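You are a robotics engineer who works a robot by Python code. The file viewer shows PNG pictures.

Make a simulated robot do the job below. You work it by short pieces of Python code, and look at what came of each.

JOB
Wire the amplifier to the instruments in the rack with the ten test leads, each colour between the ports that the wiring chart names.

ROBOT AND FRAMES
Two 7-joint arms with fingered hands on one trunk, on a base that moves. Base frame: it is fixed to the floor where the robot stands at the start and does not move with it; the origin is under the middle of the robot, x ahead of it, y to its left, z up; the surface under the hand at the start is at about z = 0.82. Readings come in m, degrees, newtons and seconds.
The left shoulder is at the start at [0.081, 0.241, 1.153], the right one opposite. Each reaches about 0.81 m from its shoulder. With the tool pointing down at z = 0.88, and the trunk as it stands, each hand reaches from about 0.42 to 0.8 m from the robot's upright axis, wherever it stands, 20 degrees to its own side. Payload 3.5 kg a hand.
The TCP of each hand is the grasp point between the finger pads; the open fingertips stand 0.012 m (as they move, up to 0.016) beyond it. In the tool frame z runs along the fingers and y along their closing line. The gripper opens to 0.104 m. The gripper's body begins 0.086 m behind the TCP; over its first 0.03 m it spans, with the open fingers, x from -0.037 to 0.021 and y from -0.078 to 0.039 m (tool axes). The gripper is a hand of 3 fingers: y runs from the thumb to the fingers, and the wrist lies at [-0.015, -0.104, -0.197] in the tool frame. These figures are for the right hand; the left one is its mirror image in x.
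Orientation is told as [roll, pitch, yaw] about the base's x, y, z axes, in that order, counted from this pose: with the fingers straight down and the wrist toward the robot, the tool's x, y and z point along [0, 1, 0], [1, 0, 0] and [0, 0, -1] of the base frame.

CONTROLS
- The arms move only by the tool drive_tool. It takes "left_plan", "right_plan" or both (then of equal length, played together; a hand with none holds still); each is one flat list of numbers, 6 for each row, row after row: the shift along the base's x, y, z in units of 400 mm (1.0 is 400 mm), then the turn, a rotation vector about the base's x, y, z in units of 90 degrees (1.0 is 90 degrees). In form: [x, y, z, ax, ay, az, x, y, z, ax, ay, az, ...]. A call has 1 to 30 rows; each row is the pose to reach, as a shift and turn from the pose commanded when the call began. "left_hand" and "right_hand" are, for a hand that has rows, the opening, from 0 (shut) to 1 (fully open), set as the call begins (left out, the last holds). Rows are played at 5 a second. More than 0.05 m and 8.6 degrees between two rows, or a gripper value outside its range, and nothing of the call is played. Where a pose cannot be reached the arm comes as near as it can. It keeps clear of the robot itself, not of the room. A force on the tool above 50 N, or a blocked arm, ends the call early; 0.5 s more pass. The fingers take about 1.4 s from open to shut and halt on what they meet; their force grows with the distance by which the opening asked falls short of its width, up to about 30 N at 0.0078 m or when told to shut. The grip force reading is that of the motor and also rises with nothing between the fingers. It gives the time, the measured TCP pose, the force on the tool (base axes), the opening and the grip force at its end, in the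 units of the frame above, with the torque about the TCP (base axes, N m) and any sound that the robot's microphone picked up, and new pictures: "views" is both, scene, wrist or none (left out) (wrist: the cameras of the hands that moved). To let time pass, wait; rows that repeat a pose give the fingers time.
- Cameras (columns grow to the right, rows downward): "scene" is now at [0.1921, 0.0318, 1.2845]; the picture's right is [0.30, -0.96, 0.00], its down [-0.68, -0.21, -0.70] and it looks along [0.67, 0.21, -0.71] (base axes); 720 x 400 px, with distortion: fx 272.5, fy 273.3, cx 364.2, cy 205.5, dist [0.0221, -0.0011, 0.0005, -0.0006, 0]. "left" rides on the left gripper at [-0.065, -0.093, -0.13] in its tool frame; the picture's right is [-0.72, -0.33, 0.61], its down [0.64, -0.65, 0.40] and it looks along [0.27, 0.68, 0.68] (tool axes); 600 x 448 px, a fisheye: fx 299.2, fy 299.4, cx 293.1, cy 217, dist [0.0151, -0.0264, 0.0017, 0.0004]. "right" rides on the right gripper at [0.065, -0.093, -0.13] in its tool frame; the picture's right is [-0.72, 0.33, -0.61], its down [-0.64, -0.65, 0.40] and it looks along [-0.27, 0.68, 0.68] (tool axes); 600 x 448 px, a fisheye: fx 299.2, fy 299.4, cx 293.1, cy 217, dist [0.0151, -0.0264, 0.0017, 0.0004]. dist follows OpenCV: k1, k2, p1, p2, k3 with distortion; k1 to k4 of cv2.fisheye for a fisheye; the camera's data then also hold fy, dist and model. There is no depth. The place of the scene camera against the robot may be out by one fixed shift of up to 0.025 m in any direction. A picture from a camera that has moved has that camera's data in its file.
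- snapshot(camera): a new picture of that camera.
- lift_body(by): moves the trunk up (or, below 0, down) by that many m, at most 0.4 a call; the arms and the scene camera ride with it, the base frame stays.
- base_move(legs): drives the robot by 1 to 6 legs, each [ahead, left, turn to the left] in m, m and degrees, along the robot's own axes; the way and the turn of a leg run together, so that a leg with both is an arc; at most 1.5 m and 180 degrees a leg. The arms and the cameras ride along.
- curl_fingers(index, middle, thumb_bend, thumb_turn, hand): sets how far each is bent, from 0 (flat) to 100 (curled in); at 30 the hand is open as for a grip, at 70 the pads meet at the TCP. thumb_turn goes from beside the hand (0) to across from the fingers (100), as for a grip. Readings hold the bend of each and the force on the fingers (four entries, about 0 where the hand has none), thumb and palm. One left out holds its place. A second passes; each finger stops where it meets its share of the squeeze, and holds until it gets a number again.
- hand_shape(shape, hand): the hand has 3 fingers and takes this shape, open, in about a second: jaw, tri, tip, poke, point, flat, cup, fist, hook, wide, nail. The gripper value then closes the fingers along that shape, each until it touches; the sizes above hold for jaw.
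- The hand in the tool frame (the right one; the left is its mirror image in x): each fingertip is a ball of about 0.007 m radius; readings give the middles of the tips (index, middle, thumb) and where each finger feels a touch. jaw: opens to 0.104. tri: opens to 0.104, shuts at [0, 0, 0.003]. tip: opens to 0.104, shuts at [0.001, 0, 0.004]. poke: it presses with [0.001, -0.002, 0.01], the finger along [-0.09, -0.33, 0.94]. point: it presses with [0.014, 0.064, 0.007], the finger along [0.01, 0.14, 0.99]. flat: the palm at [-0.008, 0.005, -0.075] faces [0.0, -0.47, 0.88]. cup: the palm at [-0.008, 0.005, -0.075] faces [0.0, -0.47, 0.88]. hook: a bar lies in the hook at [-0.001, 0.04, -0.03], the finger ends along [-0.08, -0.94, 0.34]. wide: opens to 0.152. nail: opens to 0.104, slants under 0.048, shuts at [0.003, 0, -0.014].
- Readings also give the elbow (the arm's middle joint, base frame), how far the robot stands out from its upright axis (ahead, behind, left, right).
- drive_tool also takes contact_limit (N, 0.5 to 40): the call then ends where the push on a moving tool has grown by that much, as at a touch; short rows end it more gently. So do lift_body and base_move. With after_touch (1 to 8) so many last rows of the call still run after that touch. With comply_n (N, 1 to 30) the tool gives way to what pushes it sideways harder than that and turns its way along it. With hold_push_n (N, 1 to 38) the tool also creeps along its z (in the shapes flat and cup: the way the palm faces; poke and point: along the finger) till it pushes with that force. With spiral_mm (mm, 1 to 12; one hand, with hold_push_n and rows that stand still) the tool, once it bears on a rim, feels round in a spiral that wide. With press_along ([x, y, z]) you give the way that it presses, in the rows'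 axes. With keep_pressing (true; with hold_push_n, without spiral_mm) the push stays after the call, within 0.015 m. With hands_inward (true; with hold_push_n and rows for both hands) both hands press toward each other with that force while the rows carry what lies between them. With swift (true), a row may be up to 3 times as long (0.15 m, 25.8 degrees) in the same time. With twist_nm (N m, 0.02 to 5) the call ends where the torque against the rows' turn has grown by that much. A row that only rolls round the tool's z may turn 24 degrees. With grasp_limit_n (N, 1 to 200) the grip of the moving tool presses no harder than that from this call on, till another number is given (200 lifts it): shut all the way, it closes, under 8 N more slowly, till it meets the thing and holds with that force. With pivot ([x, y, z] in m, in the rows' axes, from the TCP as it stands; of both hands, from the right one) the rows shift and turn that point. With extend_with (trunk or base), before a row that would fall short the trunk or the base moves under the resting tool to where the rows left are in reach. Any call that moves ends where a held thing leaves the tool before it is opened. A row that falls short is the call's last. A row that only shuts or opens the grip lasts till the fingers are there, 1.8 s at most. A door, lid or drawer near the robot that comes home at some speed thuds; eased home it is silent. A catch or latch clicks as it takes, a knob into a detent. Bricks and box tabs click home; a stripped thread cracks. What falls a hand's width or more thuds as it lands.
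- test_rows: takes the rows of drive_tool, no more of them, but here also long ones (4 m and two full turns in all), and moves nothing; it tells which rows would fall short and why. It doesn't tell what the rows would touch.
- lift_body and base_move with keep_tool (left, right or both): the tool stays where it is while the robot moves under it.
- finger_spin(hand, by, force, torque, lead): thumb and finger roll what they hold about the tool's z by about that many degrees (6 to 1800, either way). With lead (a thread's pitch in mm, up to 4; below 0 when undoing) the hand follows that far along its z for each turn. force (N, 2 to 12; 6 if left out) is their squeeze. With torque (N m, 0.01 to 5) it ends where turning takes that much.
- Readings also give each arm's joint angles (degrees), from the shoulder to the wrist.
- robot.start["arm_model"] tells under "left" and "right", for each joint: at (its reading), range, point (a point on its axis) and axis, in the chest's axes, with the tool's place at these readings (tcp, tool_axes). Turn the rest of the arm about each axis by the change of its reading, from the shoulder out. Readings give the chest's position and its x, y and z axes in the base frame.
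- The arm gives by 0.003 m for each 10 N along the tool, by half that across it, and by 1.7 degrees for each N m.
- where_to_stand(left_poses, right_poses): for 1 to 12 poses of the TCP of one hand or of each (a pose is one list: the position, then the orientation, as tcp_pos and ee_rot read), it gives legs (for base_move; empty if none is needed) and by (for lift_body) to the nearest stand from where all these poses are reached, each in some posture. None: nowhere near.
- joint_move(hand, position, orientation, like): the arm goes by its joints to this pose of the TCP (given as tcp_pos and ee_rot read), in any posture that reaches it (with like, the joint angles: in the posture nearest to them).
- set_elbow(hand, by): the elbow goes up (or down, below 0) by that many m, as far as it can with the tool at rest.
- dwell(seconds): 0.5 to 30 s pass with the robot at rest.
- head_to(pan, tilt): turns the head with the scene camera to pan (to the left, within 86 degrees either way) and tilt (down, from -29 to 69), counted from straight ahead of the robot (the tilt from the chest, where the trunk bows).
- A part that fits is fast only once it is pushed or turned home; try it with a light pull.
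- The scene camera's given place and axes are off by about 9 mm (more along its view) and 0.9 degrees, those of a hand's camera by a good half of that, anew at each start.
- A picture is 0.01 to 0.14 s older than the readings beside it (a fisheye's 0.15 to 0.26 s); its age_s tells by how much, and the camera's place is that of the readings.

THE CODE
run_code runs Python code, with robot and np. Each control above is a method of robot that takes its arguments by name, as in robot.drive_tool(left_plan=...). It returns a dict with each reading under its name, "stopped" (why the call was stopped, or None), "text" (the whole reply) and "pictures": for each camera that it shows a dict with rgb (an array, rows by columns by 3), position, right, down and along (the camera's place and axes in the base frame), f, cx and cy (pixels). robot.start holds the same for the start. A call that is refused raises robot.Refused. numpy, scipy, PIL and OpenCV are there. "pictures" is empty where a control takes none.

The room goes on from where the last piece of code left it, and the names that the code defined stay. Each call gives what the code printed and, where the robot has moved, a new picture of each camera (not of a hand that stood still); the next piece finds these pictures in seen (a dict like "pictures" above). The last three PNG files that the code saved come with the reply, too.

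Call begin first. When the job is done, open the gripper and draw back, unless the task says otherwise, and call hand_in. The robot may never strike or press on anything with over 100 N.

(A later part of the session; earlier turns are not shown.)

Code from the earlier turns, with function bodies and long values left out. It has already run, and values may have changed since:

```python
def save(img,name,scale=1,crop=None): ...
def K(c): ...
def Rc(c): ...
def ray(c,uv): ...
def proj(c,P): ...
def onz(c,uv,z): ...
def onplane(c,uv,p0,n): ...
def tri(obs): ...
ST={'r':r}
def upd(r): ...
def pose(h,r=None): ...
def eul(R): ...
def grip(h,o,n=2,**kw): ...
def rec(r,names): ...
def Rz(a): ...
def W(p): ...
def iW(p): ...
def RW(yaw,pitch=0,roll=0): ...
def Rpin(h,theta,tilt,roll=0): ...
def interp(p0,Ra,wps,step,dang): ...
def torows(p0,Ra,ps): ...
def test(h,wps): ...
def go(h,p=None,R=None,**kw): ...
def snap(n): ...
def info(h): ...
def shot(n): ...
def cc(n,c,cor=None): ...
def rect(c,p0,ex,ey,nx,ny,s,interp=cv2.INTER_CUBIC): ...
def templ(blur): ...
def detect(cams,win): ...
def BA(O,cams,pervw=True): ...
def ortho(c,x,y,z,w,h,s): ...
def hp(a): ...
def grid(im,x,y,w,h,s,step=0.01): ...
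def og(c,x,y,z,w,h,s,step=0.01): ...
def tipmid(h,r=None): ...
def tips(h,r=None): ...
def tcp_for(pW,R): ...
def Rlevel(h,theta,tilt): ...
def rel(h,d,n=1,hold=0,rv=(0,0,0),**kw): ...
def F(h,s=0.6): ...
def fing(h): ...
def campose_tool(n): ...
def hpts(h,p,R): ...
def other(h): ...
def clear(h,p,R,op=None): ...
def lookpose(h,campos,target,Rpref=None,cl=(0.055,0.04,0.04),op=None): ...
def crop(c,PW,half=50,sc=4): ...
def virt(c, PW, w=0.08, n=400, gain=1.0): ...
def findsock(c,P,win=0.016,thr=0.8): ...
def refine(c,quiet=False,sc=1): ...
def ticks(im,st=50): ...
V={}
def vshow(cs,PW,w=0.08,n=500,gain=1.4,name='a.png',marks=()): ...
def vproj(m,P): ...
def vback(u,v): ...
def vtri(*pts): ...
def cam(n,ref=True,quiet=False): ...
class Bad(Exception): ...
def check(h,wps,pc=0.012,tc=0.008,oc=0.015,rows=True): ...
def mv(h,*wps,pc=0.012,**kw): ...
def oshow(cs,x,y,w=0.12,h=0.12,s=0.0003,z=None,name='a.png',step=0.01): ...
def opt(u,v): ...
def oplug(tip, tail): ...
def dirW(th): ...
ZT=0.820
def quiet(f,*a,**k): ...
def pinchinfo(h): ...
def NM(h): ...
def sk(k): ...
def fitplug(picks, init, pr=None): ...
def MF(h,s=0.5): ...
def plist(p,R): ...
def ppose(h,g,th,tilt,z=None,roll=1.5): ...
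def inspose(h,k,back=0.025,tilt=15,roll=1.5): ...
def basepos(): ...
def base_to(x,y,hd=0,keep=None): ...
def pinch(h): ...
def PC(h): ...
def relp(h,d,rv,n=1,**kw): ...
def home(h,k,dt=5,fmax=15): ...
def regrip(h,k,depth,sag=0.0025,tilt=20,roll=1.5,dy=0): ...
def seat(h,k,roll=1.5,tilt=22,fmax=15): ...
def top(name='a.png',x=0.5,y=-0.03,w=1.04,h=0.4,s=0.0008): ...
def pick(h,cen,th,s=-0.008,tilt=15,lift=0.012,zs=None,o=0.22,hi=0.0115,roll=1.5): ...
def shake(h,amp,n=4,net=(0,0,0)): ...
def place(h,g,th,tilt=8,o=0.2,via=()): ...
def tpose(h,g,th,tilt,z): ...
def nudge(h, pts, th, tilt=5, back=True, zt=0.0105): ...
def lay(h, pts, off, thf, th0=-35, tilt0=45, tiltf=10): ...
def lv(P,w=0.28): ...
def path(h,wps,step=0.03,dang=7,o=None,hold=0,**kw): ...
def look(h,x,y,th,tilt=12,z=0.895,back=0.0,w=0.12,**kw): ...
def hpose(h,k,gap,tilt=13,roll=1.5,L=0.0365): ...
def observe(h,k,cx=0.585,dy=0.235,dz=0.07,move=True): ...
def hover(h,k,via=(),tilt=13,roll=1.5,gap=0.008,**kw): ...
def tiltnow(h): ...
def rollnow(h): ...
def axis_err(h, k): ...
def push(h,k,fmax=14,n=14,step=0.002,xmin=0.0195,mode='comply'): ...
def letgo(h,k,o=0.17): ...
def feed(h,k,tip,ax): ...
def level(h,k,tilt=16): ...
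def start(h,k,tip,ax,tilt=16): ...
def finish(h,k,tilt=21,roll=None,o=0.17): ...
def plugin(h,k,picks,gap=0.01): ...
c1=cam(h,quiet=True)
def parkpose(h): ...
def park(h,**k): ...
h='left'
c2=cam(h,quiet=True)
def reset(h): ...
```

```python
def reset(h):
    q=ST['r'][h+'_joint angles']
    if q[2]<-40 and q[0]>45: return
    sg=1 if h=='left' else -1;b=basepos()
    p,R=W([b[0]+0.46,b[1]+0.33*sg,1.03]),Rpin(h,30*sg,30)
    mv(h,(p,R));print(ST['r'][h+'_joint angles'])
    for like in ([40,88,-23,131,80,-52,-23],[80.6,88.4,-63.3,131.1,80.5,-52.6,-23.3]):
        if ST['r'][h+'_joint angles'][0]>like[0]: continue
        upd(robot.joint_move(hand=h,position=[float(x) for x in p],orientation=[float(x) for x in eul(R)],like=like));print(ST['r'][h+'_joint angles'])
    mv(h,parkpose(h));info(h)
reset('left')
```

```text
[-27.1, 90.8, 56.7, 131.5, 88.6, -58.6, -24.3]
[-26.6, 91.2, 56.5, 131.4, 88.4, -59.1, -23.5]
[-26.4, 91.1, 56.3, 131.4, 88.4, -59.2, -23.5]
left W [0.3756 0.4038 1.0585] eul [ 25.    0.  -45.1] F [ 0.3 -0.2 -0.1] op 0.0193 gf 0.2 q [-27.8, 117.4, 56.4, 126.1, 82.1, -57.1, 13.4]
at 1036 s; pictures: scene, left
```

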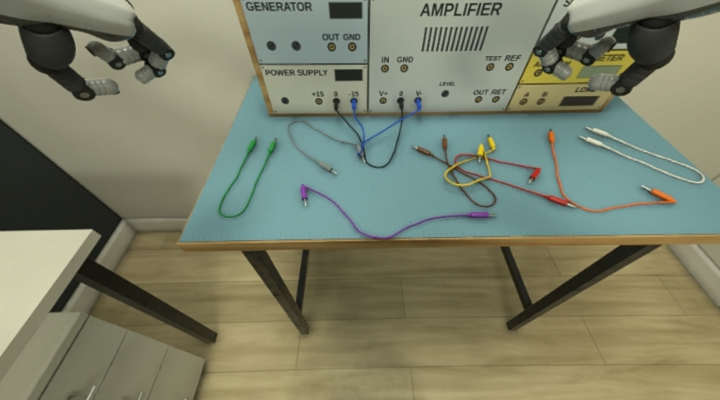

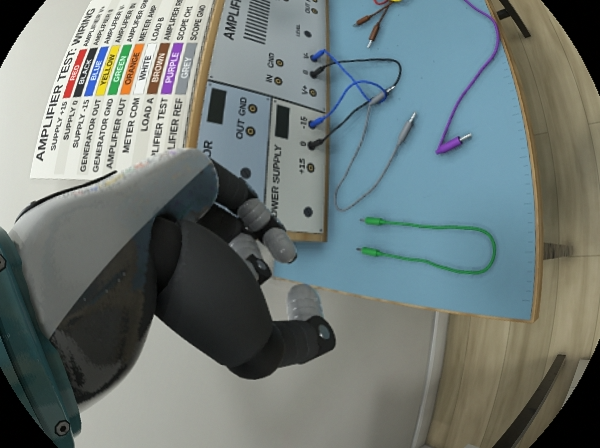

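```python
def reset(h):
    q=ST['r'][h+'_joint angles']
    if q[2]<-40 and q[0]>45: return
    sg=1 if h=='left' else -1;b=basepos()
    st=[([0.48,0.36,1.02],25,35),([0.52,0.32,0.97],15,85)] if q[1]>80 else []
    for d,th,t in st+[([0.6,0.1,0.97],10,70),([0.58,0.03,0.97],30,35),([0.56,0.05,1.0],55,15)]:
        mv(h,(W([min(b[0]+d[0],0.57),b[1]+d[1]*sg,d[2]]),Rpin(h,th*sg,t)));print(ST['r'][h+'_joint angles'])
base_to(-0.13,0.1);reset('left')
```

```text
base [-0.1316  0.1066 -0.08  ]
[-23.8, 86.0, 51.0, 126.1, 90.8, -55.5, -41.8]
[-13.3, 63.8, 9.5, 134.4, 5.1, -16.2, -30.6]
[48.9, 32.5, -42.6, 122.9, 15.9, -56.1, -41.7]
[65.2, 8.4, -43.4, 107.2, 23.2, -94.2, -16.3]
[77.7, 13.6, -47.0, 104.4, 37.4, -103.6, 19.4]
at 1046 s; pictures: scene, right, left
```

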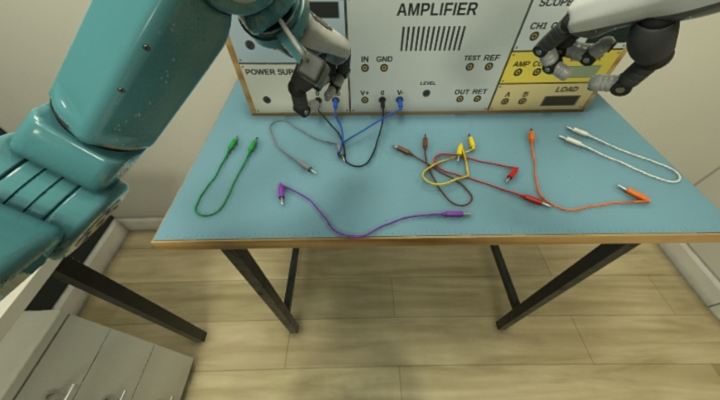

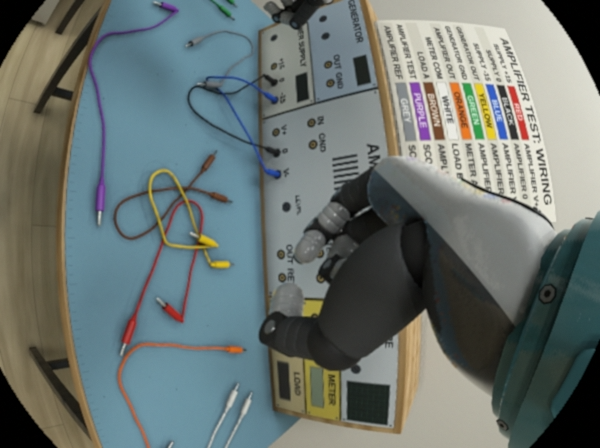

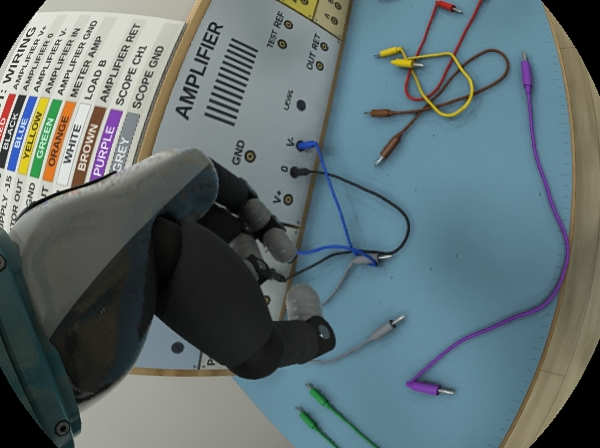

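```python
def parkpose(h):
    sg=1 if h=='left' else -1;b=basepos()
    return W([min(b[0]+0.58,0.575),b[1]+0.24*sg,1.04]),Rpin(h,25*sg,25)
def park(h,**k):
    sg=1 if h=='left' else -1;p=iW(pose(h)[0])
    if clear(h,*pose(h))[2]<0.035: rel(h,[-0.005,0.05*sg,0.005],n=2);p=iW(pose(h)[0])
    wp=[(W([min(p[0],0.58),p[1]+0.02*sg,max(p[2],0.95)]),None)] if (p[0]>0.58 or p[2]<0.95) else []
    r=mv(h,*wp,parkpose(h),**k);q=ST['r'][h+'_joint angles']
    if q[1]>75 or q[0]<45: print('posture',h,q)
def base_to(x,y,hd=0,keep=None):
    b=basepos();d=Rz(-np.radians(b[2]))@np.array([x-b[0],y-b[1],0])
    for hh in('left','right'):
        if hh!=keep and keep!='both':
            c=clear(hh,*pose(hh))[0]-(x-b[0])
            if c<0.06: rel(hh,[c-0.065,0,0],n=max(1,int((0.065-c)/0.03)+1))
    kw={'keep_tool':keep} if keep else {}
    upd(robot.base_move(legs=[[float(d[0]),float(d[1]),float(hd-b[2])]],**kw));print('base',basepos())
park('right');base_to(-0.03,0.18)
h='left';mv(h,ppose(h,[0.56,0.25,0.94],70,10));c2=cam(h,quiet=True)
oshow([c1,c2],0.54,0.21,0.26,0.24,0.0004,step=0.02)
```

```text
base [-0.0317  0.1771  0.22  ]
at 1050 s; pictures: scene, right, left, a.png
```

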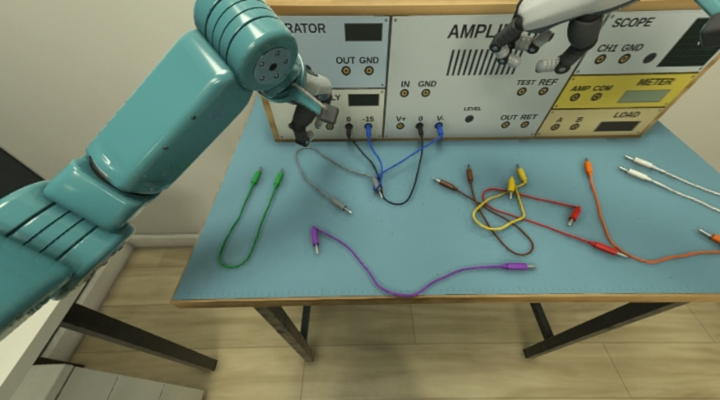

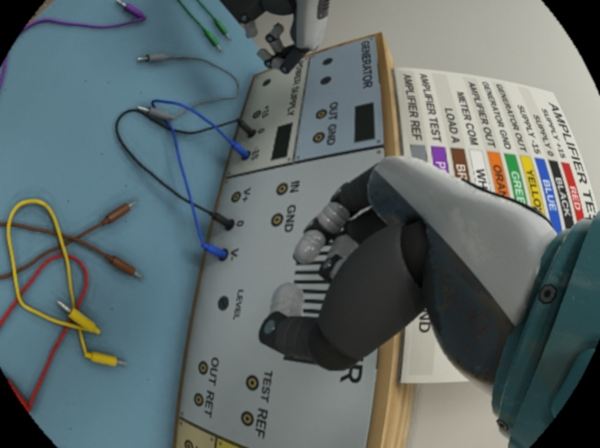

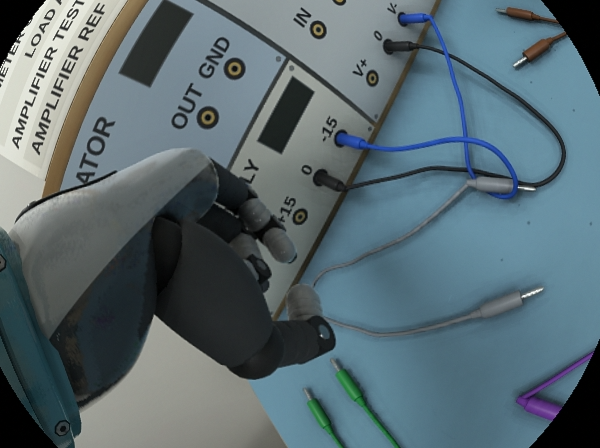

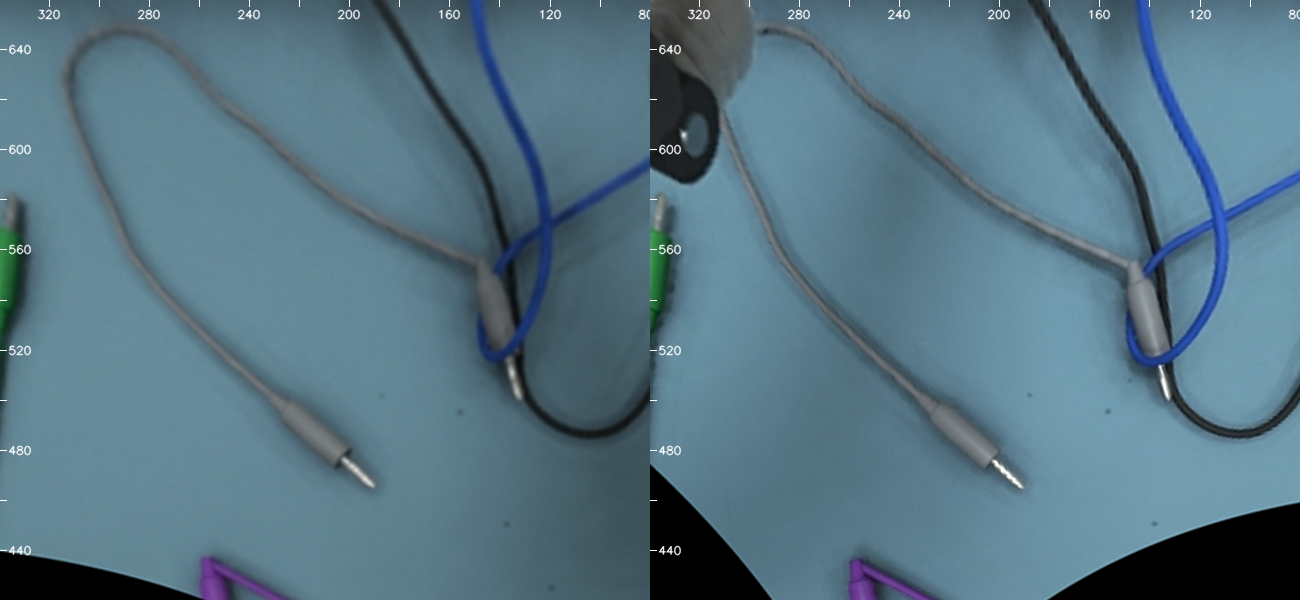

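```python
cen,th=oplug((1024,488),(925,393))
h='left';pick(h,cen,th+180,s=0.0,tilt=0)
mv(h,ppose(h,[0.51,0.26,0.9],60,-10),ppose(h,[0.54,0.31,1.02],75,-22),ppose(h,[0.54,0.33,1.12],80,-30),step=0.01,dang=3);pinchinfo(h)
p,Rl=lookpose('right',[0.45,-0.12,1.02],[0.55,0.17,0.86],cl=(0.06,0.07,0.09));mv('right',(p,Rl))
def ov(o,P,w=0.28): 
    c=cam(o,quiet=True);im,V[0]=virt(c,P,w,500);V['n']=500;return im
ims=[ov('right',[0.55,0.18,0.87])]
for q in ([0.54,0.33,1.18],[0.54,0.33,1.23]):
    mv(h,ppose(h,q,80,-35),step=0.006,dang=3);ims.append(ov('right',[0.55,0.18,0.87]))
pinchinfo(h);save(np.hstack(ims),'a.png')
```

```text
plug [0.486  0.2125 0.8255] -133.8 len 0.0549
t 1057.3 op 0.0052 gf 5.4 gap 21.2 z [0.829  0.8306] touch [array([-1.5,  2.4, -3.4]), array([ 4.6, -3.9, -2.1])] F [-0.  -1.3  3.1]
t 1060.3 op 0.0035 gf 12.3 gap 19.4 z [0.8376 0.8383] touch [array([-2.7,  4.2, -1.3]), array([ 1.8, -3.5, -1.5])] F [ 0.4 -0.3  0. ]
t 1067.9 op 0.0033 gf 11.9 gap 19.3 z [1.1197 1.1195] touch [array([-5.6,  0.5, -3. ]), array([ 4.5, -3.5, -1.9])] F [-0.7 -0.2 -0.4]
look right tcp [ 0.569  -0.0534  0.9088] [-16.   0.  77.] clear [0.0718 0.0728 0.3205] (286, 90)
t 1076.5 op 0.0026 gf 12.2 gap 18.5 z [1.2304 1.2319] touch [array([-3.3,  1.9, -3.3]), array([ 4.6, -2.8, -3.7])] F [-0.7 -0.8  0. ]
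at 1077 s; pictures: scene, right, left, a.png
```

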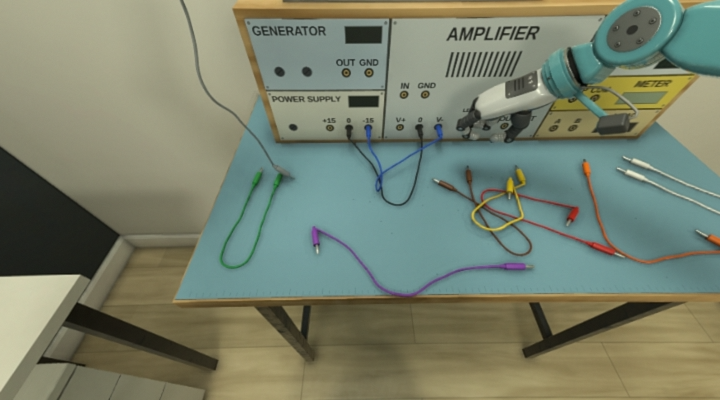

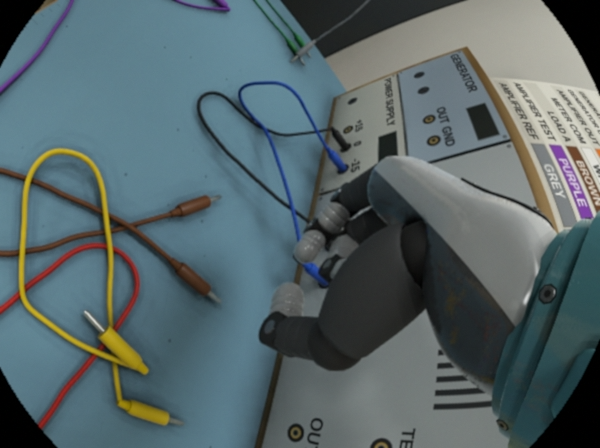

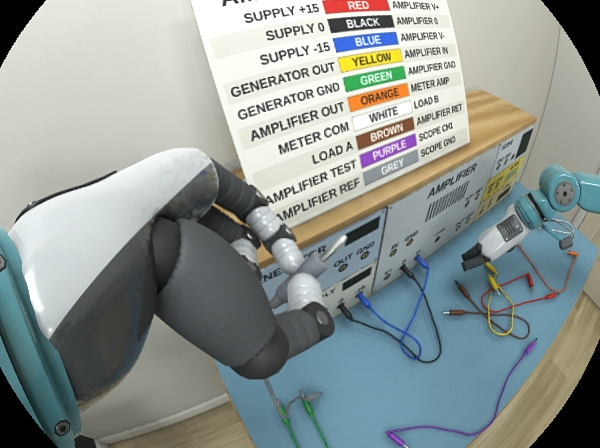

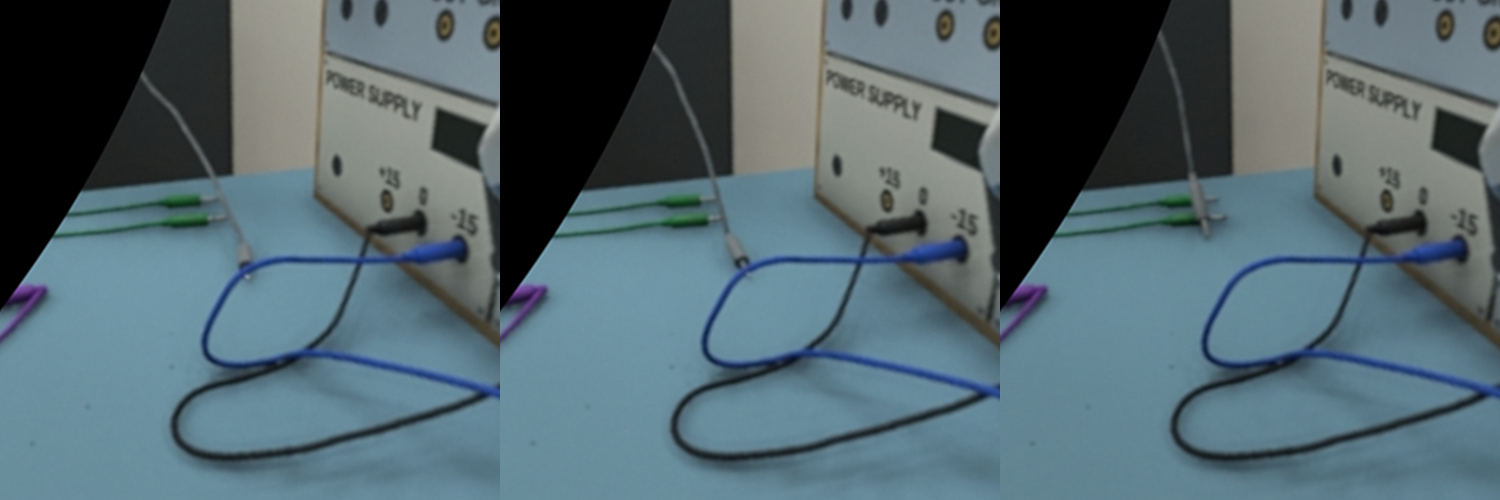

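```python
park('right')
mv(h,ppose(h,[0.52,0.32,1.31],80,-35),step=0.008)
base_to(-0.1,0.05);upd(robot.dwell(seconds=3));pinchinfo(h)
c1=cam('scene',quiet=True)
p,Rl=lookpose('right',[0.5,-0.15,1.0],pinch(h)-[0,0,0.42],cl=(0.06,0.07,0.09));mv('right',(p,Rl));c2=cam('right',quiet=True)
vshow([c1,c2],pinch(h)-[0,0,0.42],0.2,400)
```

```text
base [-0.1019  0.0525 -0.48  ]
t 1086.2 op 0.0023 gf 12.0 gap 18.0 z [1.3096 1.309 ] touch [array([-4.5, -1.4, -4. ]), array([ 3.8, -3.7, -4.3])] F [-0.4  0.5 -0.5]
look right tcp [ 0.5792 -0.0127  0.9236] [-27.  -8. 109.] clear [0.0618 0.0852 0.3117] (286, 90)
at 1091 s; pictures: scene, right, left, a.png
```

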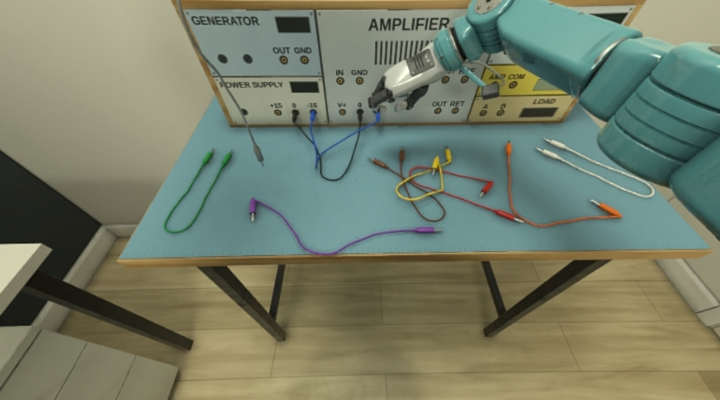

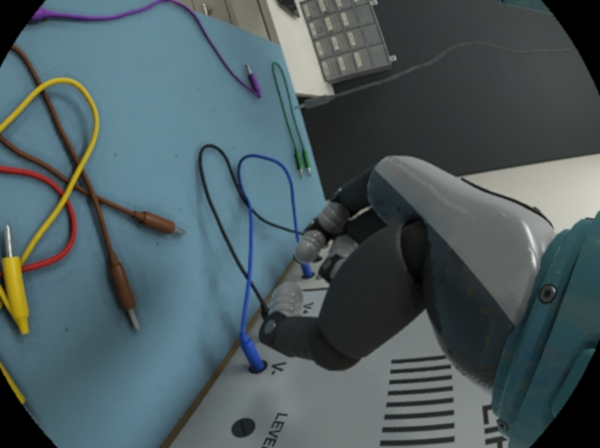

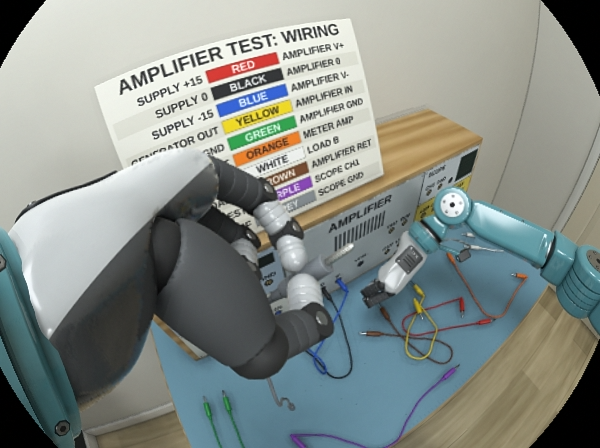

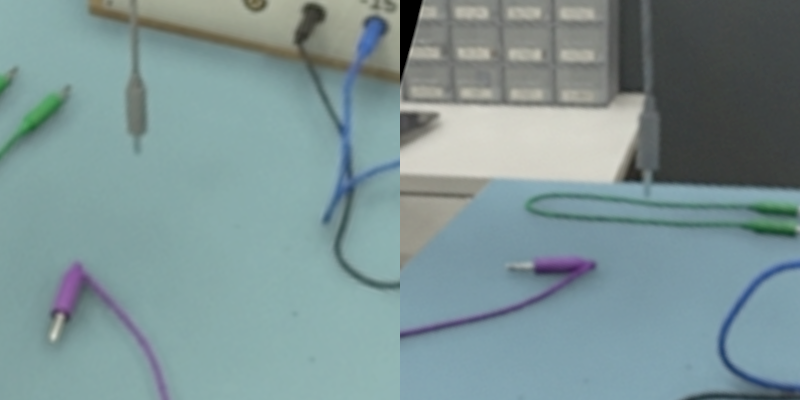

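```python
T=vtri((137,154),(648,197));off=T-pinch(h);print(off)
park('right')
lay(h,[(0.39,0.02),(0.385,0.12),(0.41,0.16),(0.44,0.13),(0.44,0.02)],off,85,th0=80,tilt0=-35,tiltf=-3)
park('left');base_to(-0.1,-0.05);c=top()
```

```text
tri [0.4725 0.2352 0.8799] [array([0.9, 2.2]), array([3.1, 1.1])]
[ 0.0233  0.0447 -0.4282]
t 1113.6 op 0.0008 gf 11.8 gap 19.7 z [0.8851 0.8874] touch [array([-5.8,  1.1, -1.9]), array([ 5.4, -1.4, -7. ])] F [ 0.1  0.2 -0.6]
t 1117.6 op 0.0012 gf 11.3 gap 19.7 z [0.8299 0.8321] touch [array([-4.1,  2.2, -2. ]), array([ 4.8,  0.7, -7.7])] F [ 0.9 -0.8  1.4]
base [-0.0994 -0.049   0.22  ]
at 1126 s; pictures: scene, right, left, a.png
```

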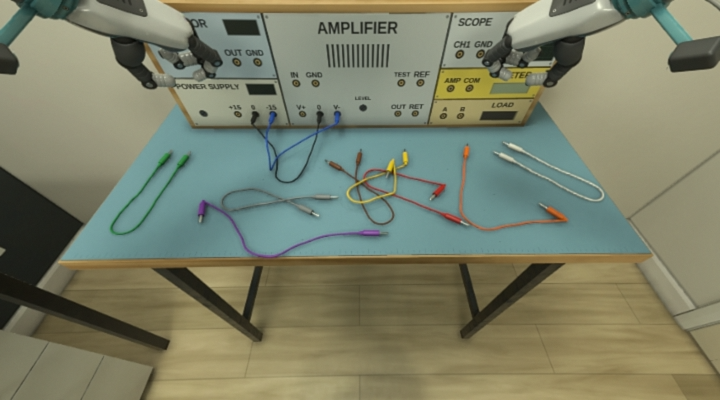

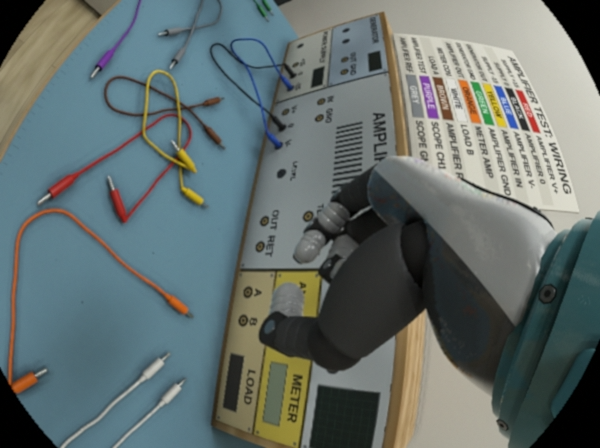

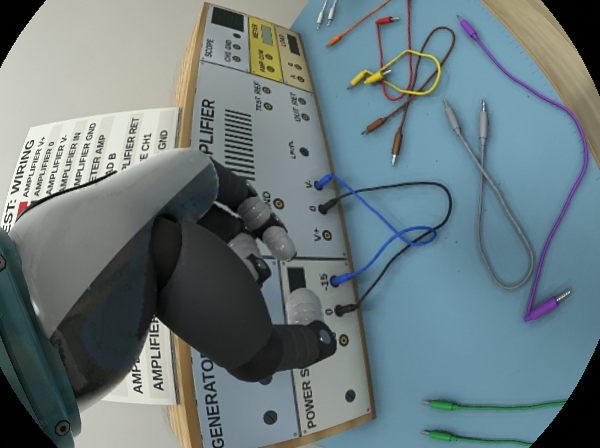

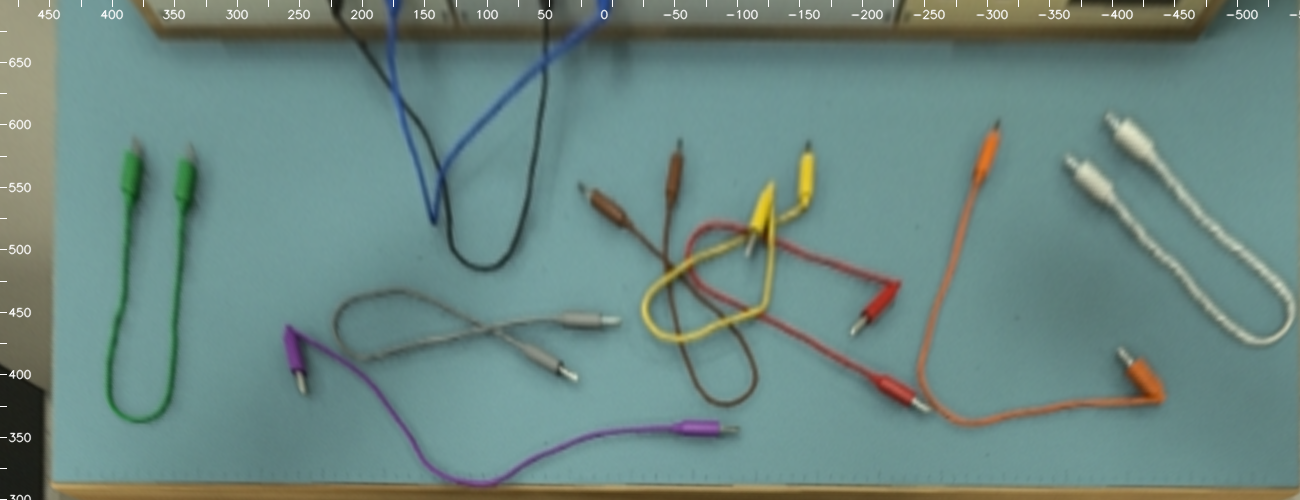

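```python
base_to(-0.1,-0.33)
h='left';look(h,0.455,-0.212,135,tilt=8);info(h)
```

```text
base [-0.1005 -0.3312 -0.38  ]
left W [ 0.4519 -0.2076  0.8802] eul [ 8.1 -1.3 44.9] F [ 0.4 -0.   0.7] op 0.0212 gf 0.1 q [97.4, 16.2, -99.3, 89.6, 57.1, -104.8, 115.1]
at 1133 s; pictures: scene, right, left, a.png
```

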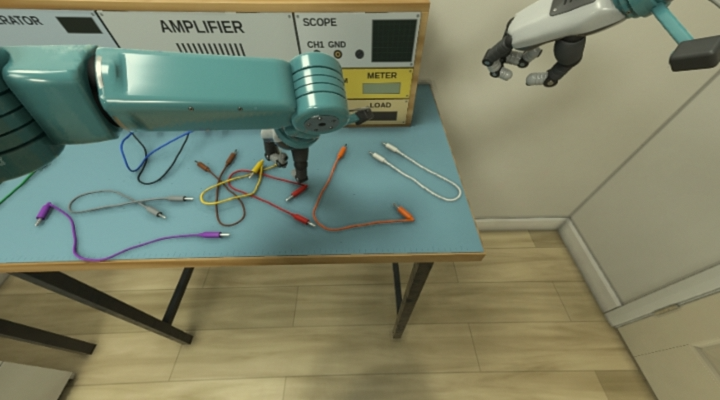

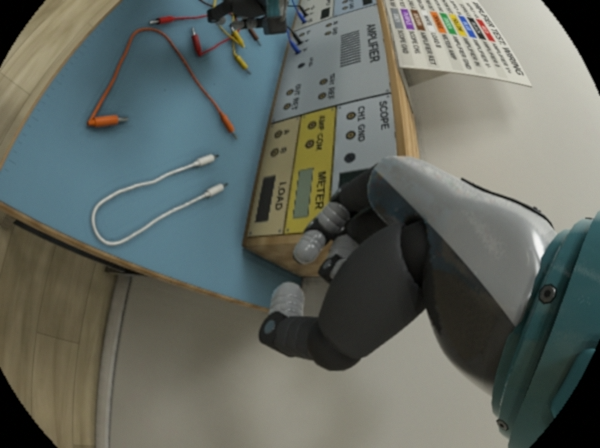

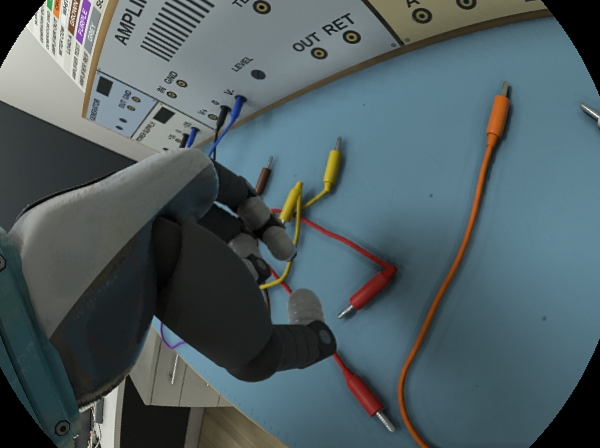

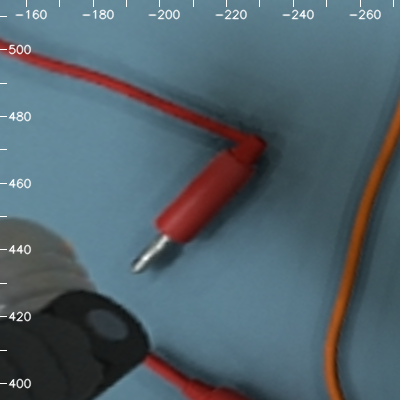

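```python
cen,th=oplug((132,272),(259,143))
pick(h,cen,th,s=-0.002,tilt=8)
mv(h,ppose(h,[0.47,-0.18,0.92],110,15),ppose(h,[0.53,-0.09,1.0],80,25),step=0.01,dang=3);pinchinfo(h)
p,Rl=lookpose('right',[0.45,-0.45,1.04],[0.48,-0.1,0.87],cl=(0.06,0.07,0.09));mv('right',(p,Rl))
ims=[ov('right',[0.48,-0.1,0.87])]
for q in ([0.55,-0.01,1.08],[0.53,0.02,1.18]):
    mv(h,ppose(h,q,60,35),step=0.008,dang=3);ims.append(ov('right',[0.48,-0.1,0.87]))
pinchinfo(h);save(np.hstack(ims),'a.png')
```

```text
plug [ 0.4551 -0.2133  0.8255] 135.4 len 0.0543
t 1139.9 op 0.0075 gf 6.5 gap 19.8 z [0.828  0.8296] touch [array([-0.1, -1. , -4. ]), array([ 4.9,  4.4, -3.2])] F [-0.3  1.   3.1]
t 1143.1 op 0.0046 gf 5.7 gap 19.5 z [0.8389 0.8403] touch [array([-2.9, -3.3, -2.3]), array([ 3.6,  5. , -3.3])] F [-0.6 -0.2  0.3]
t 1148.5 op 0.005 gf 5.4 gap 19.6 z [0.9979 0.9992] touch [array([-4.4,  3.5, -2.3]), array([ 6.5,  0.1, -3.1])] F [ 0.  -0.8 -1. ]
look right tcp [ 0.5578 -0.3533  0.9399] [-11. -10.  81.] clear [0.0839 0.1001 0.1568] (226, 90)
t 1160.1 op 0.0043 gf 5.1 gap 19.9 z [1.18   1.1808] touch [array([-2.5,  5.5, -2.2]), array([ 6. , -1.7, -2.2])] F [-0.6 -0.4 -0.1]
at 1160 s; pictures: scene, right, left, a.png
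```

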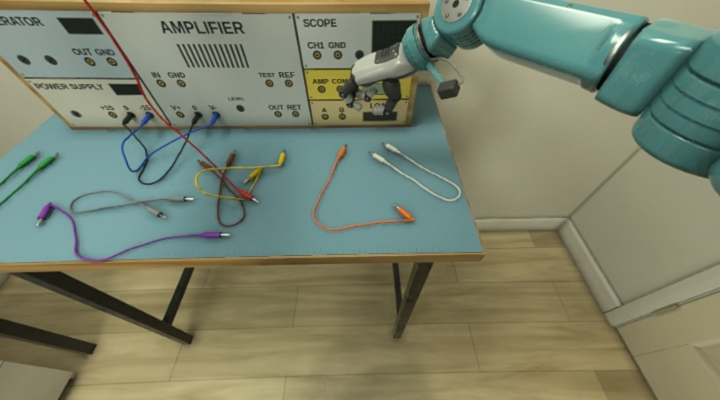

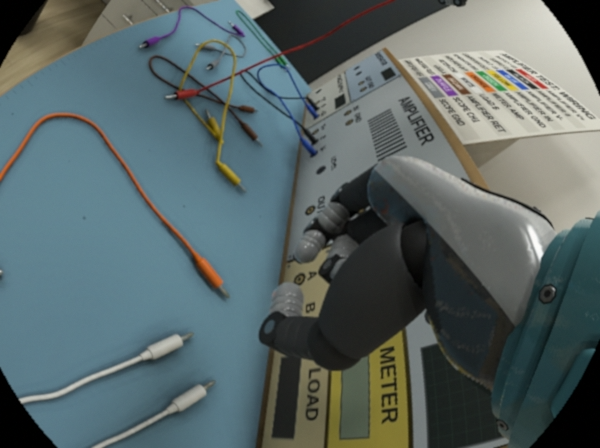

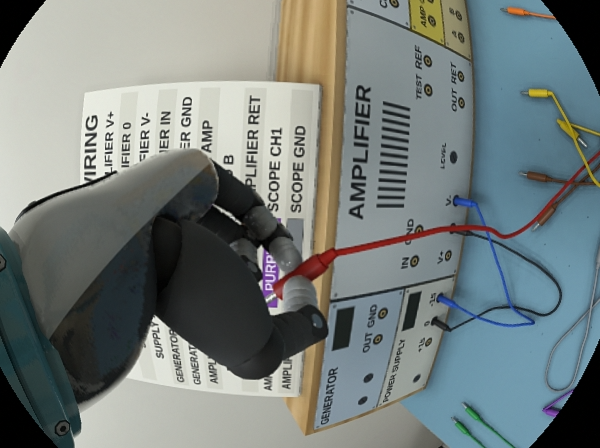

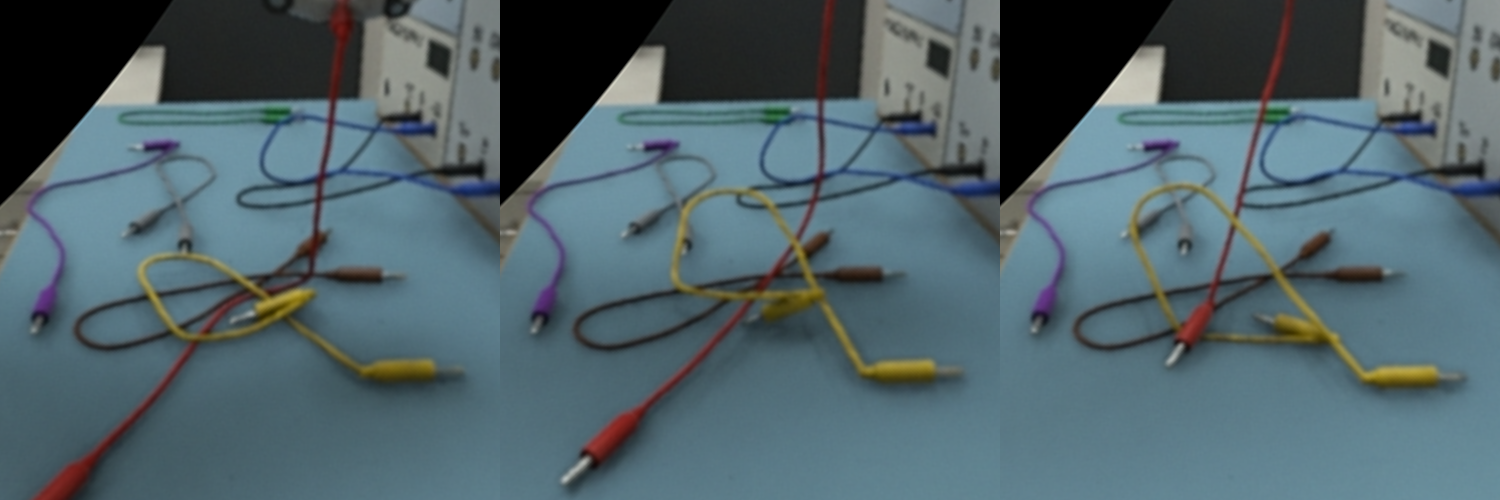

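```python
ims=[]
for q in ([0.52,0.01,1.25],[0.51,-0.02,1.32]):
    mv(h,ppose(h,q,50,42),step=0.006,dang=3);upd(robot.dwell(seconds=2));ims.append(ov('right',[0.48,-0.08,0.87]))
pinchinfo(h);save(np.hstack(ims),'a.png')
```

```text
t 1175.4 op 0.003 gf 5.6 gap 18.3 z [1.3183 1.319 ] touch [array([-0.9,  5.7, -1.5]), array([ 5.3, -2.1,  0.3])] F [-0.4  0.8  0. ]
at 1175 s; pictures: scene, left, a.png
```

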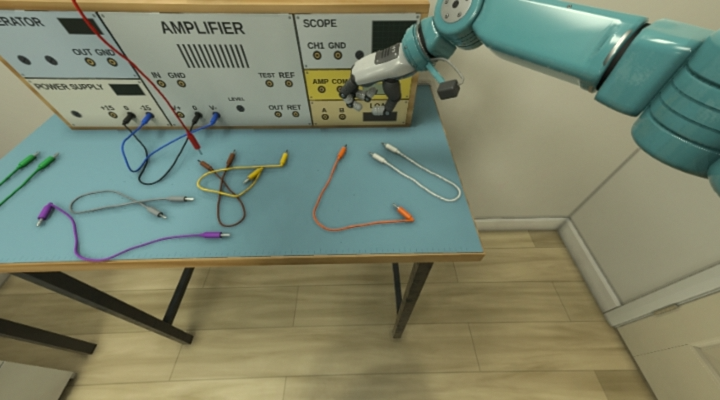

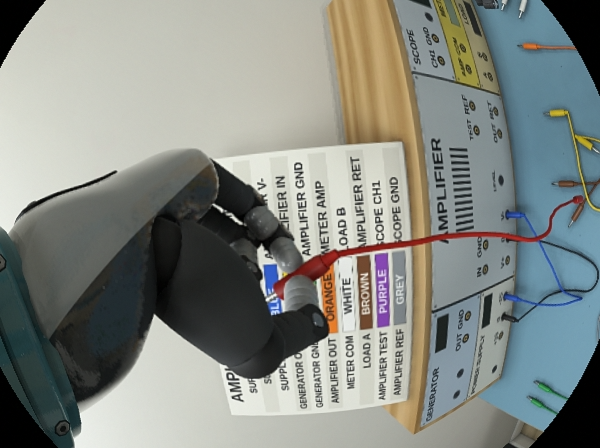

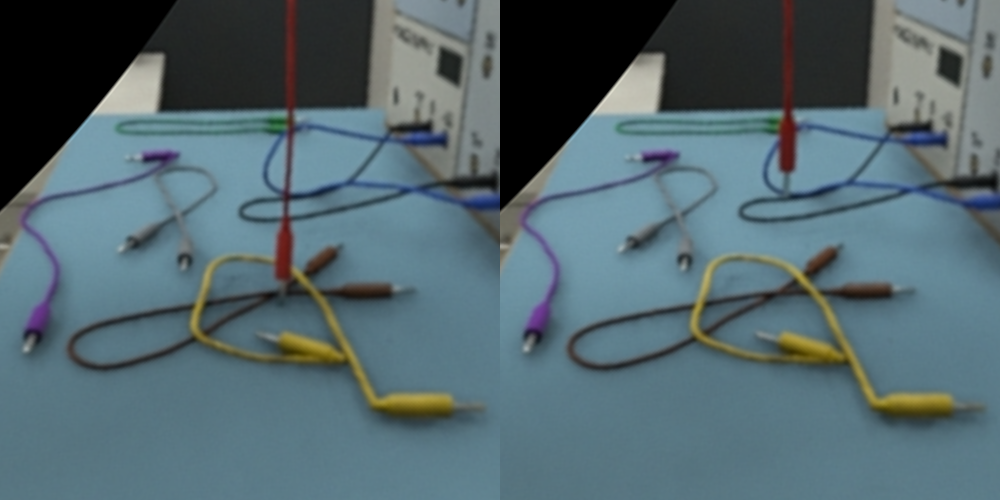

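```python
cs=cam('scene',quiet=True);T,e=tri([vback(285,196),(cs,(200,151))]);T=iW(T);off=T-pinch(h);print(T,off,e)
park('right');rel(h,[0,0,0.015],n=2)
base_to(-0.06,0.18);upd(robot.dwell(seconds=3));pinchinfo(h)
def payout(h,pts,off,thf,th0=-35,tilt0=45,tiltf=10,zend=0.065):
    pts=[np.array(q,float) for q in pts];L=-off[2];seg=np.r_[0,np.cumsum([np.linalg.norm(b-a) for a,b in zip(pts,pts[1:])])]
    wps=[]
    for f in np.linspace(0,1,11):
        s=f*seg[-1];q=np.array([np.interp(s,seg,[p[i] for p in pts]) for i in(0,1)])-off[:2]*(1-f)
        wps.append(ppose(h,[q[0],q[1],ZT+0.004+(L-zend)*(1-f**1.15)+zend],th0+(thf-th0)*f,tilt0+(tiltf-tilt0)*f))
    q=pts[0]-off[:2]
    mv(h,ppose(h,[q[0],q[1],ZT+L+0.03],th0,tilt0),step=0.012,dang=3);upd(robot.dwell(seconds=2))
    mv(h,*wps,step=0.01,dang=3);pinchinfo(h)
payout(h,[(0.55,0.21),(0.49,0.23),(0.49,0.29),(0.56,0.29),(0.585,0.26)],off,10,th0=50,tilt0=42,tiltf=13)
base_to(0.04,0.22,keep='left');pinchinfo(h)
hover(h,'pP',roll=8,dz=0.085)
```

```text
[ 0.5082 -0.0279  0.8857] [-0.003  -0.0086 -0.4342] [array([ 2.7, -0.4]), array([0.9, 2. ])]
base [-0.0641  0.1874  0.32  ]
t 1185.5 op 0.003 gf 5.4 gap 18.3 z [1.3336 1.3344] touch [array([-0.3,  6.2, -1.2]), array([ 7. ,  0.5, -0.3])] F [-0.2  1.1 -0.7]
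t 1204.3 op 0.0039 gf 5.3 gap 18.7 z [0.8868 0.8871] touch [array([ 1.4,  4.7, -2.6]), array([ 1.6, -5.1, -4.1])] F [-0.5 -0.4 -0.3]
base [0.0393 0.2204 0.22  ]
t 1208.0 op 0.0039 gf 5.5 gap 18.7 z [0.8868 0.8871] touch [array([ 0.5,  4.4, -3.1]), array([ 1.5, -5.1, -4.8])] F [ 0.9 -0.3  0. ]
left W [0.6312 0.2348 0.8497] eul [ 13.1  -7.8 -89.9] F [-0.7  0.4  0.5] op 0.0034 gf 5.6 q [85.9, 23.3, -89.1, 72.0, 107.5, -41.8, -58.7]
look right tcp [0.6191 0.1601 1.0233] [-94.   1. 132.] clear [0.023  0.095  0.0554] (106, 130)
t 1215.6 op 0.0034 gf 5.1 gap 18.7 z [0.8642 0.8624] touch [array([ 1.4,  4.4, -2.6]), array([ 3. , -5.9, -4.5])] F [-0.7 -0.1  0.2]
pinch [-46.7  -1.4   0.3]
at 1216 s; pictures: scene, right, left, a.png
```

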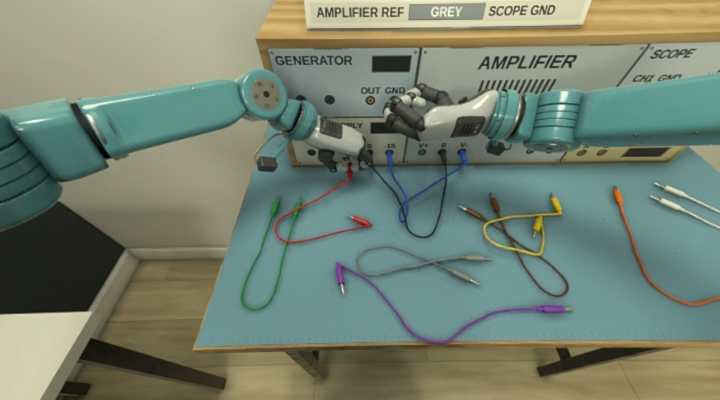

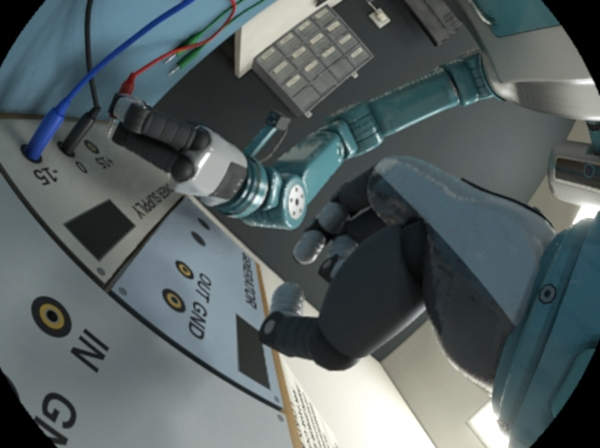

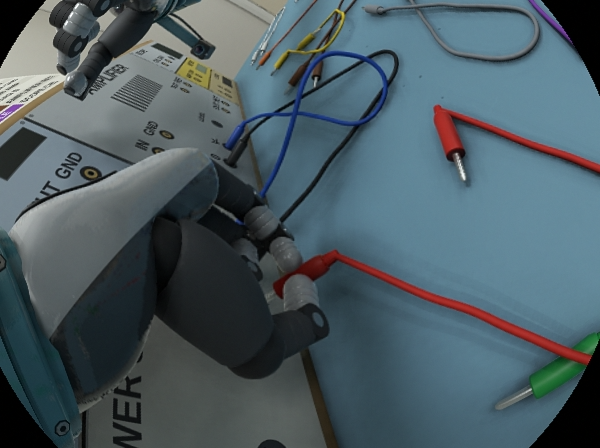

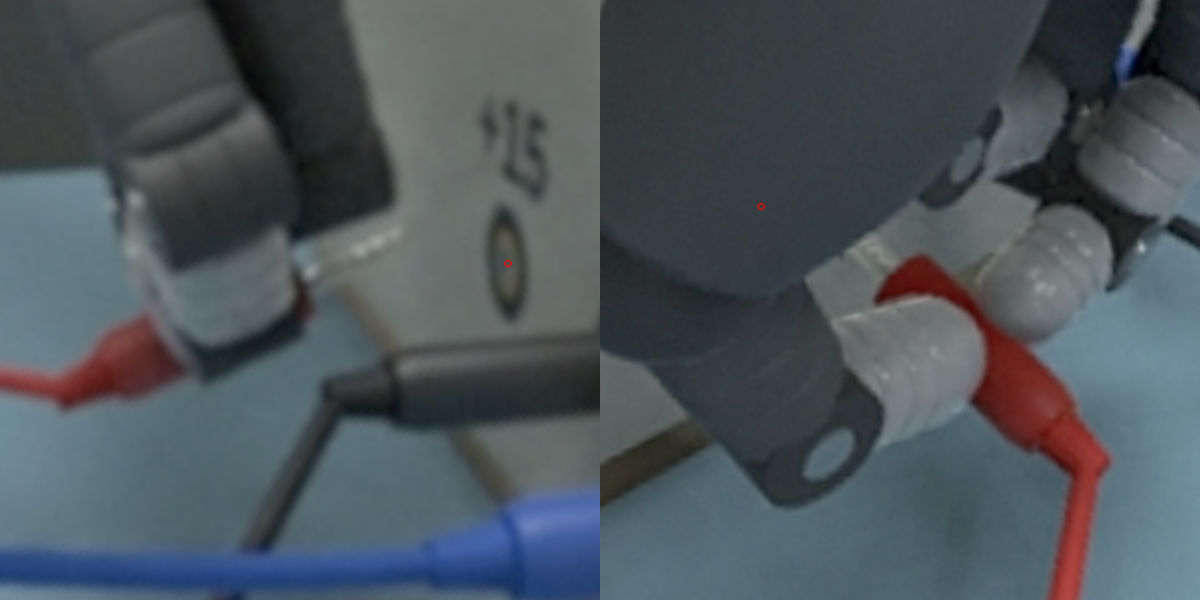

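```python
rel(h,[-0.025,0.005,0.01],n=3)
place(h,[0.595,0.265],15,tilt=5)
look(h,0.598,0.265,15)
```

```text
t 1220.9 op 0.0039 gf 6.5 gap 18.7 z [0.8334 0.8333] touch [array([ 1.8,  4.8, -3.1]), array([ 3.7, -4.5, -4.7])] F [-0.  -0.1 -0.2]
at 1226 s; pictures: scene, left, a.png
```

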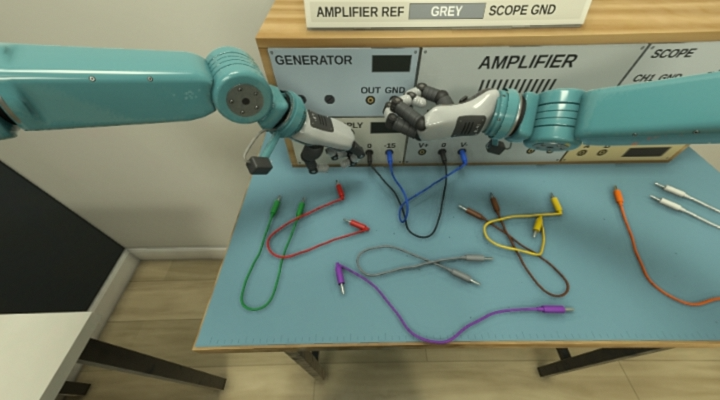

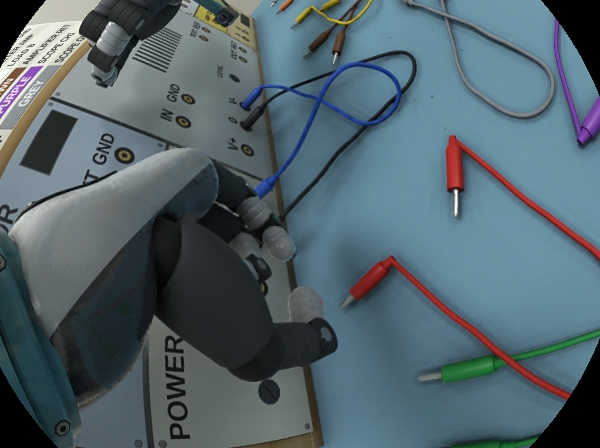

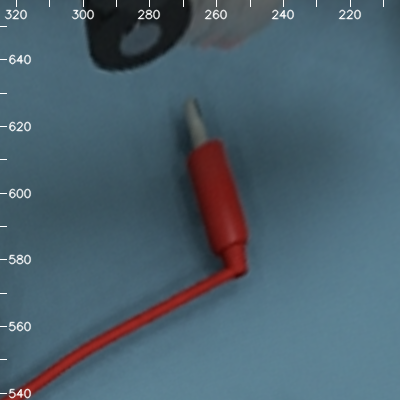

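```python
cen,th=oplug((190,97),(238,275))
pick(h,cen,th,s=-0.006,tilt=12)
hover(h,'pP',roll=8,move=False)
```

```text
plug [0.5987 0.2597 0.8255] 15.1 len 0.0553
t 1232.9 op 0.0066 gf 5.7 gap 22.4 z [0.8273 0.8289] touch [array([-0.8,  3.6, -2.5]), array([ 2.1, -5.1, -1.9])] F [-0.  -0.1  2.5]
t 1235.9 op 0.0057 gf 5.1 gap 21.0 z [0.8373 0.8382] touch [array([ 0.8,  6.2, -1.7]), array([ 1.4, -5.7, -2. ])] F [ 0.2 -0.3  0.3]
left W [0.6322 0.2358 0.8517] eul [ 13.   -7.9 -90. ] F [ 0.3 -0.  -0.2] op 0.0057 gf 5.7 q [87.7, 23.3, -91.5, 72.0, 110.2, -40.7, -59.6]
t 1240.7 op 0.0057 gf 5.0 gap 21.0 z [0.8662 0.8648] touch [array([ 1.6,  5.5, -2.3]), array([-1.6, -5.3, -2.1])] F [ 0.1  0.8 -0.9]
pinch [-45.5  -0.9   1.9]
at 1241 s; pictures: scene, left, a.png
```

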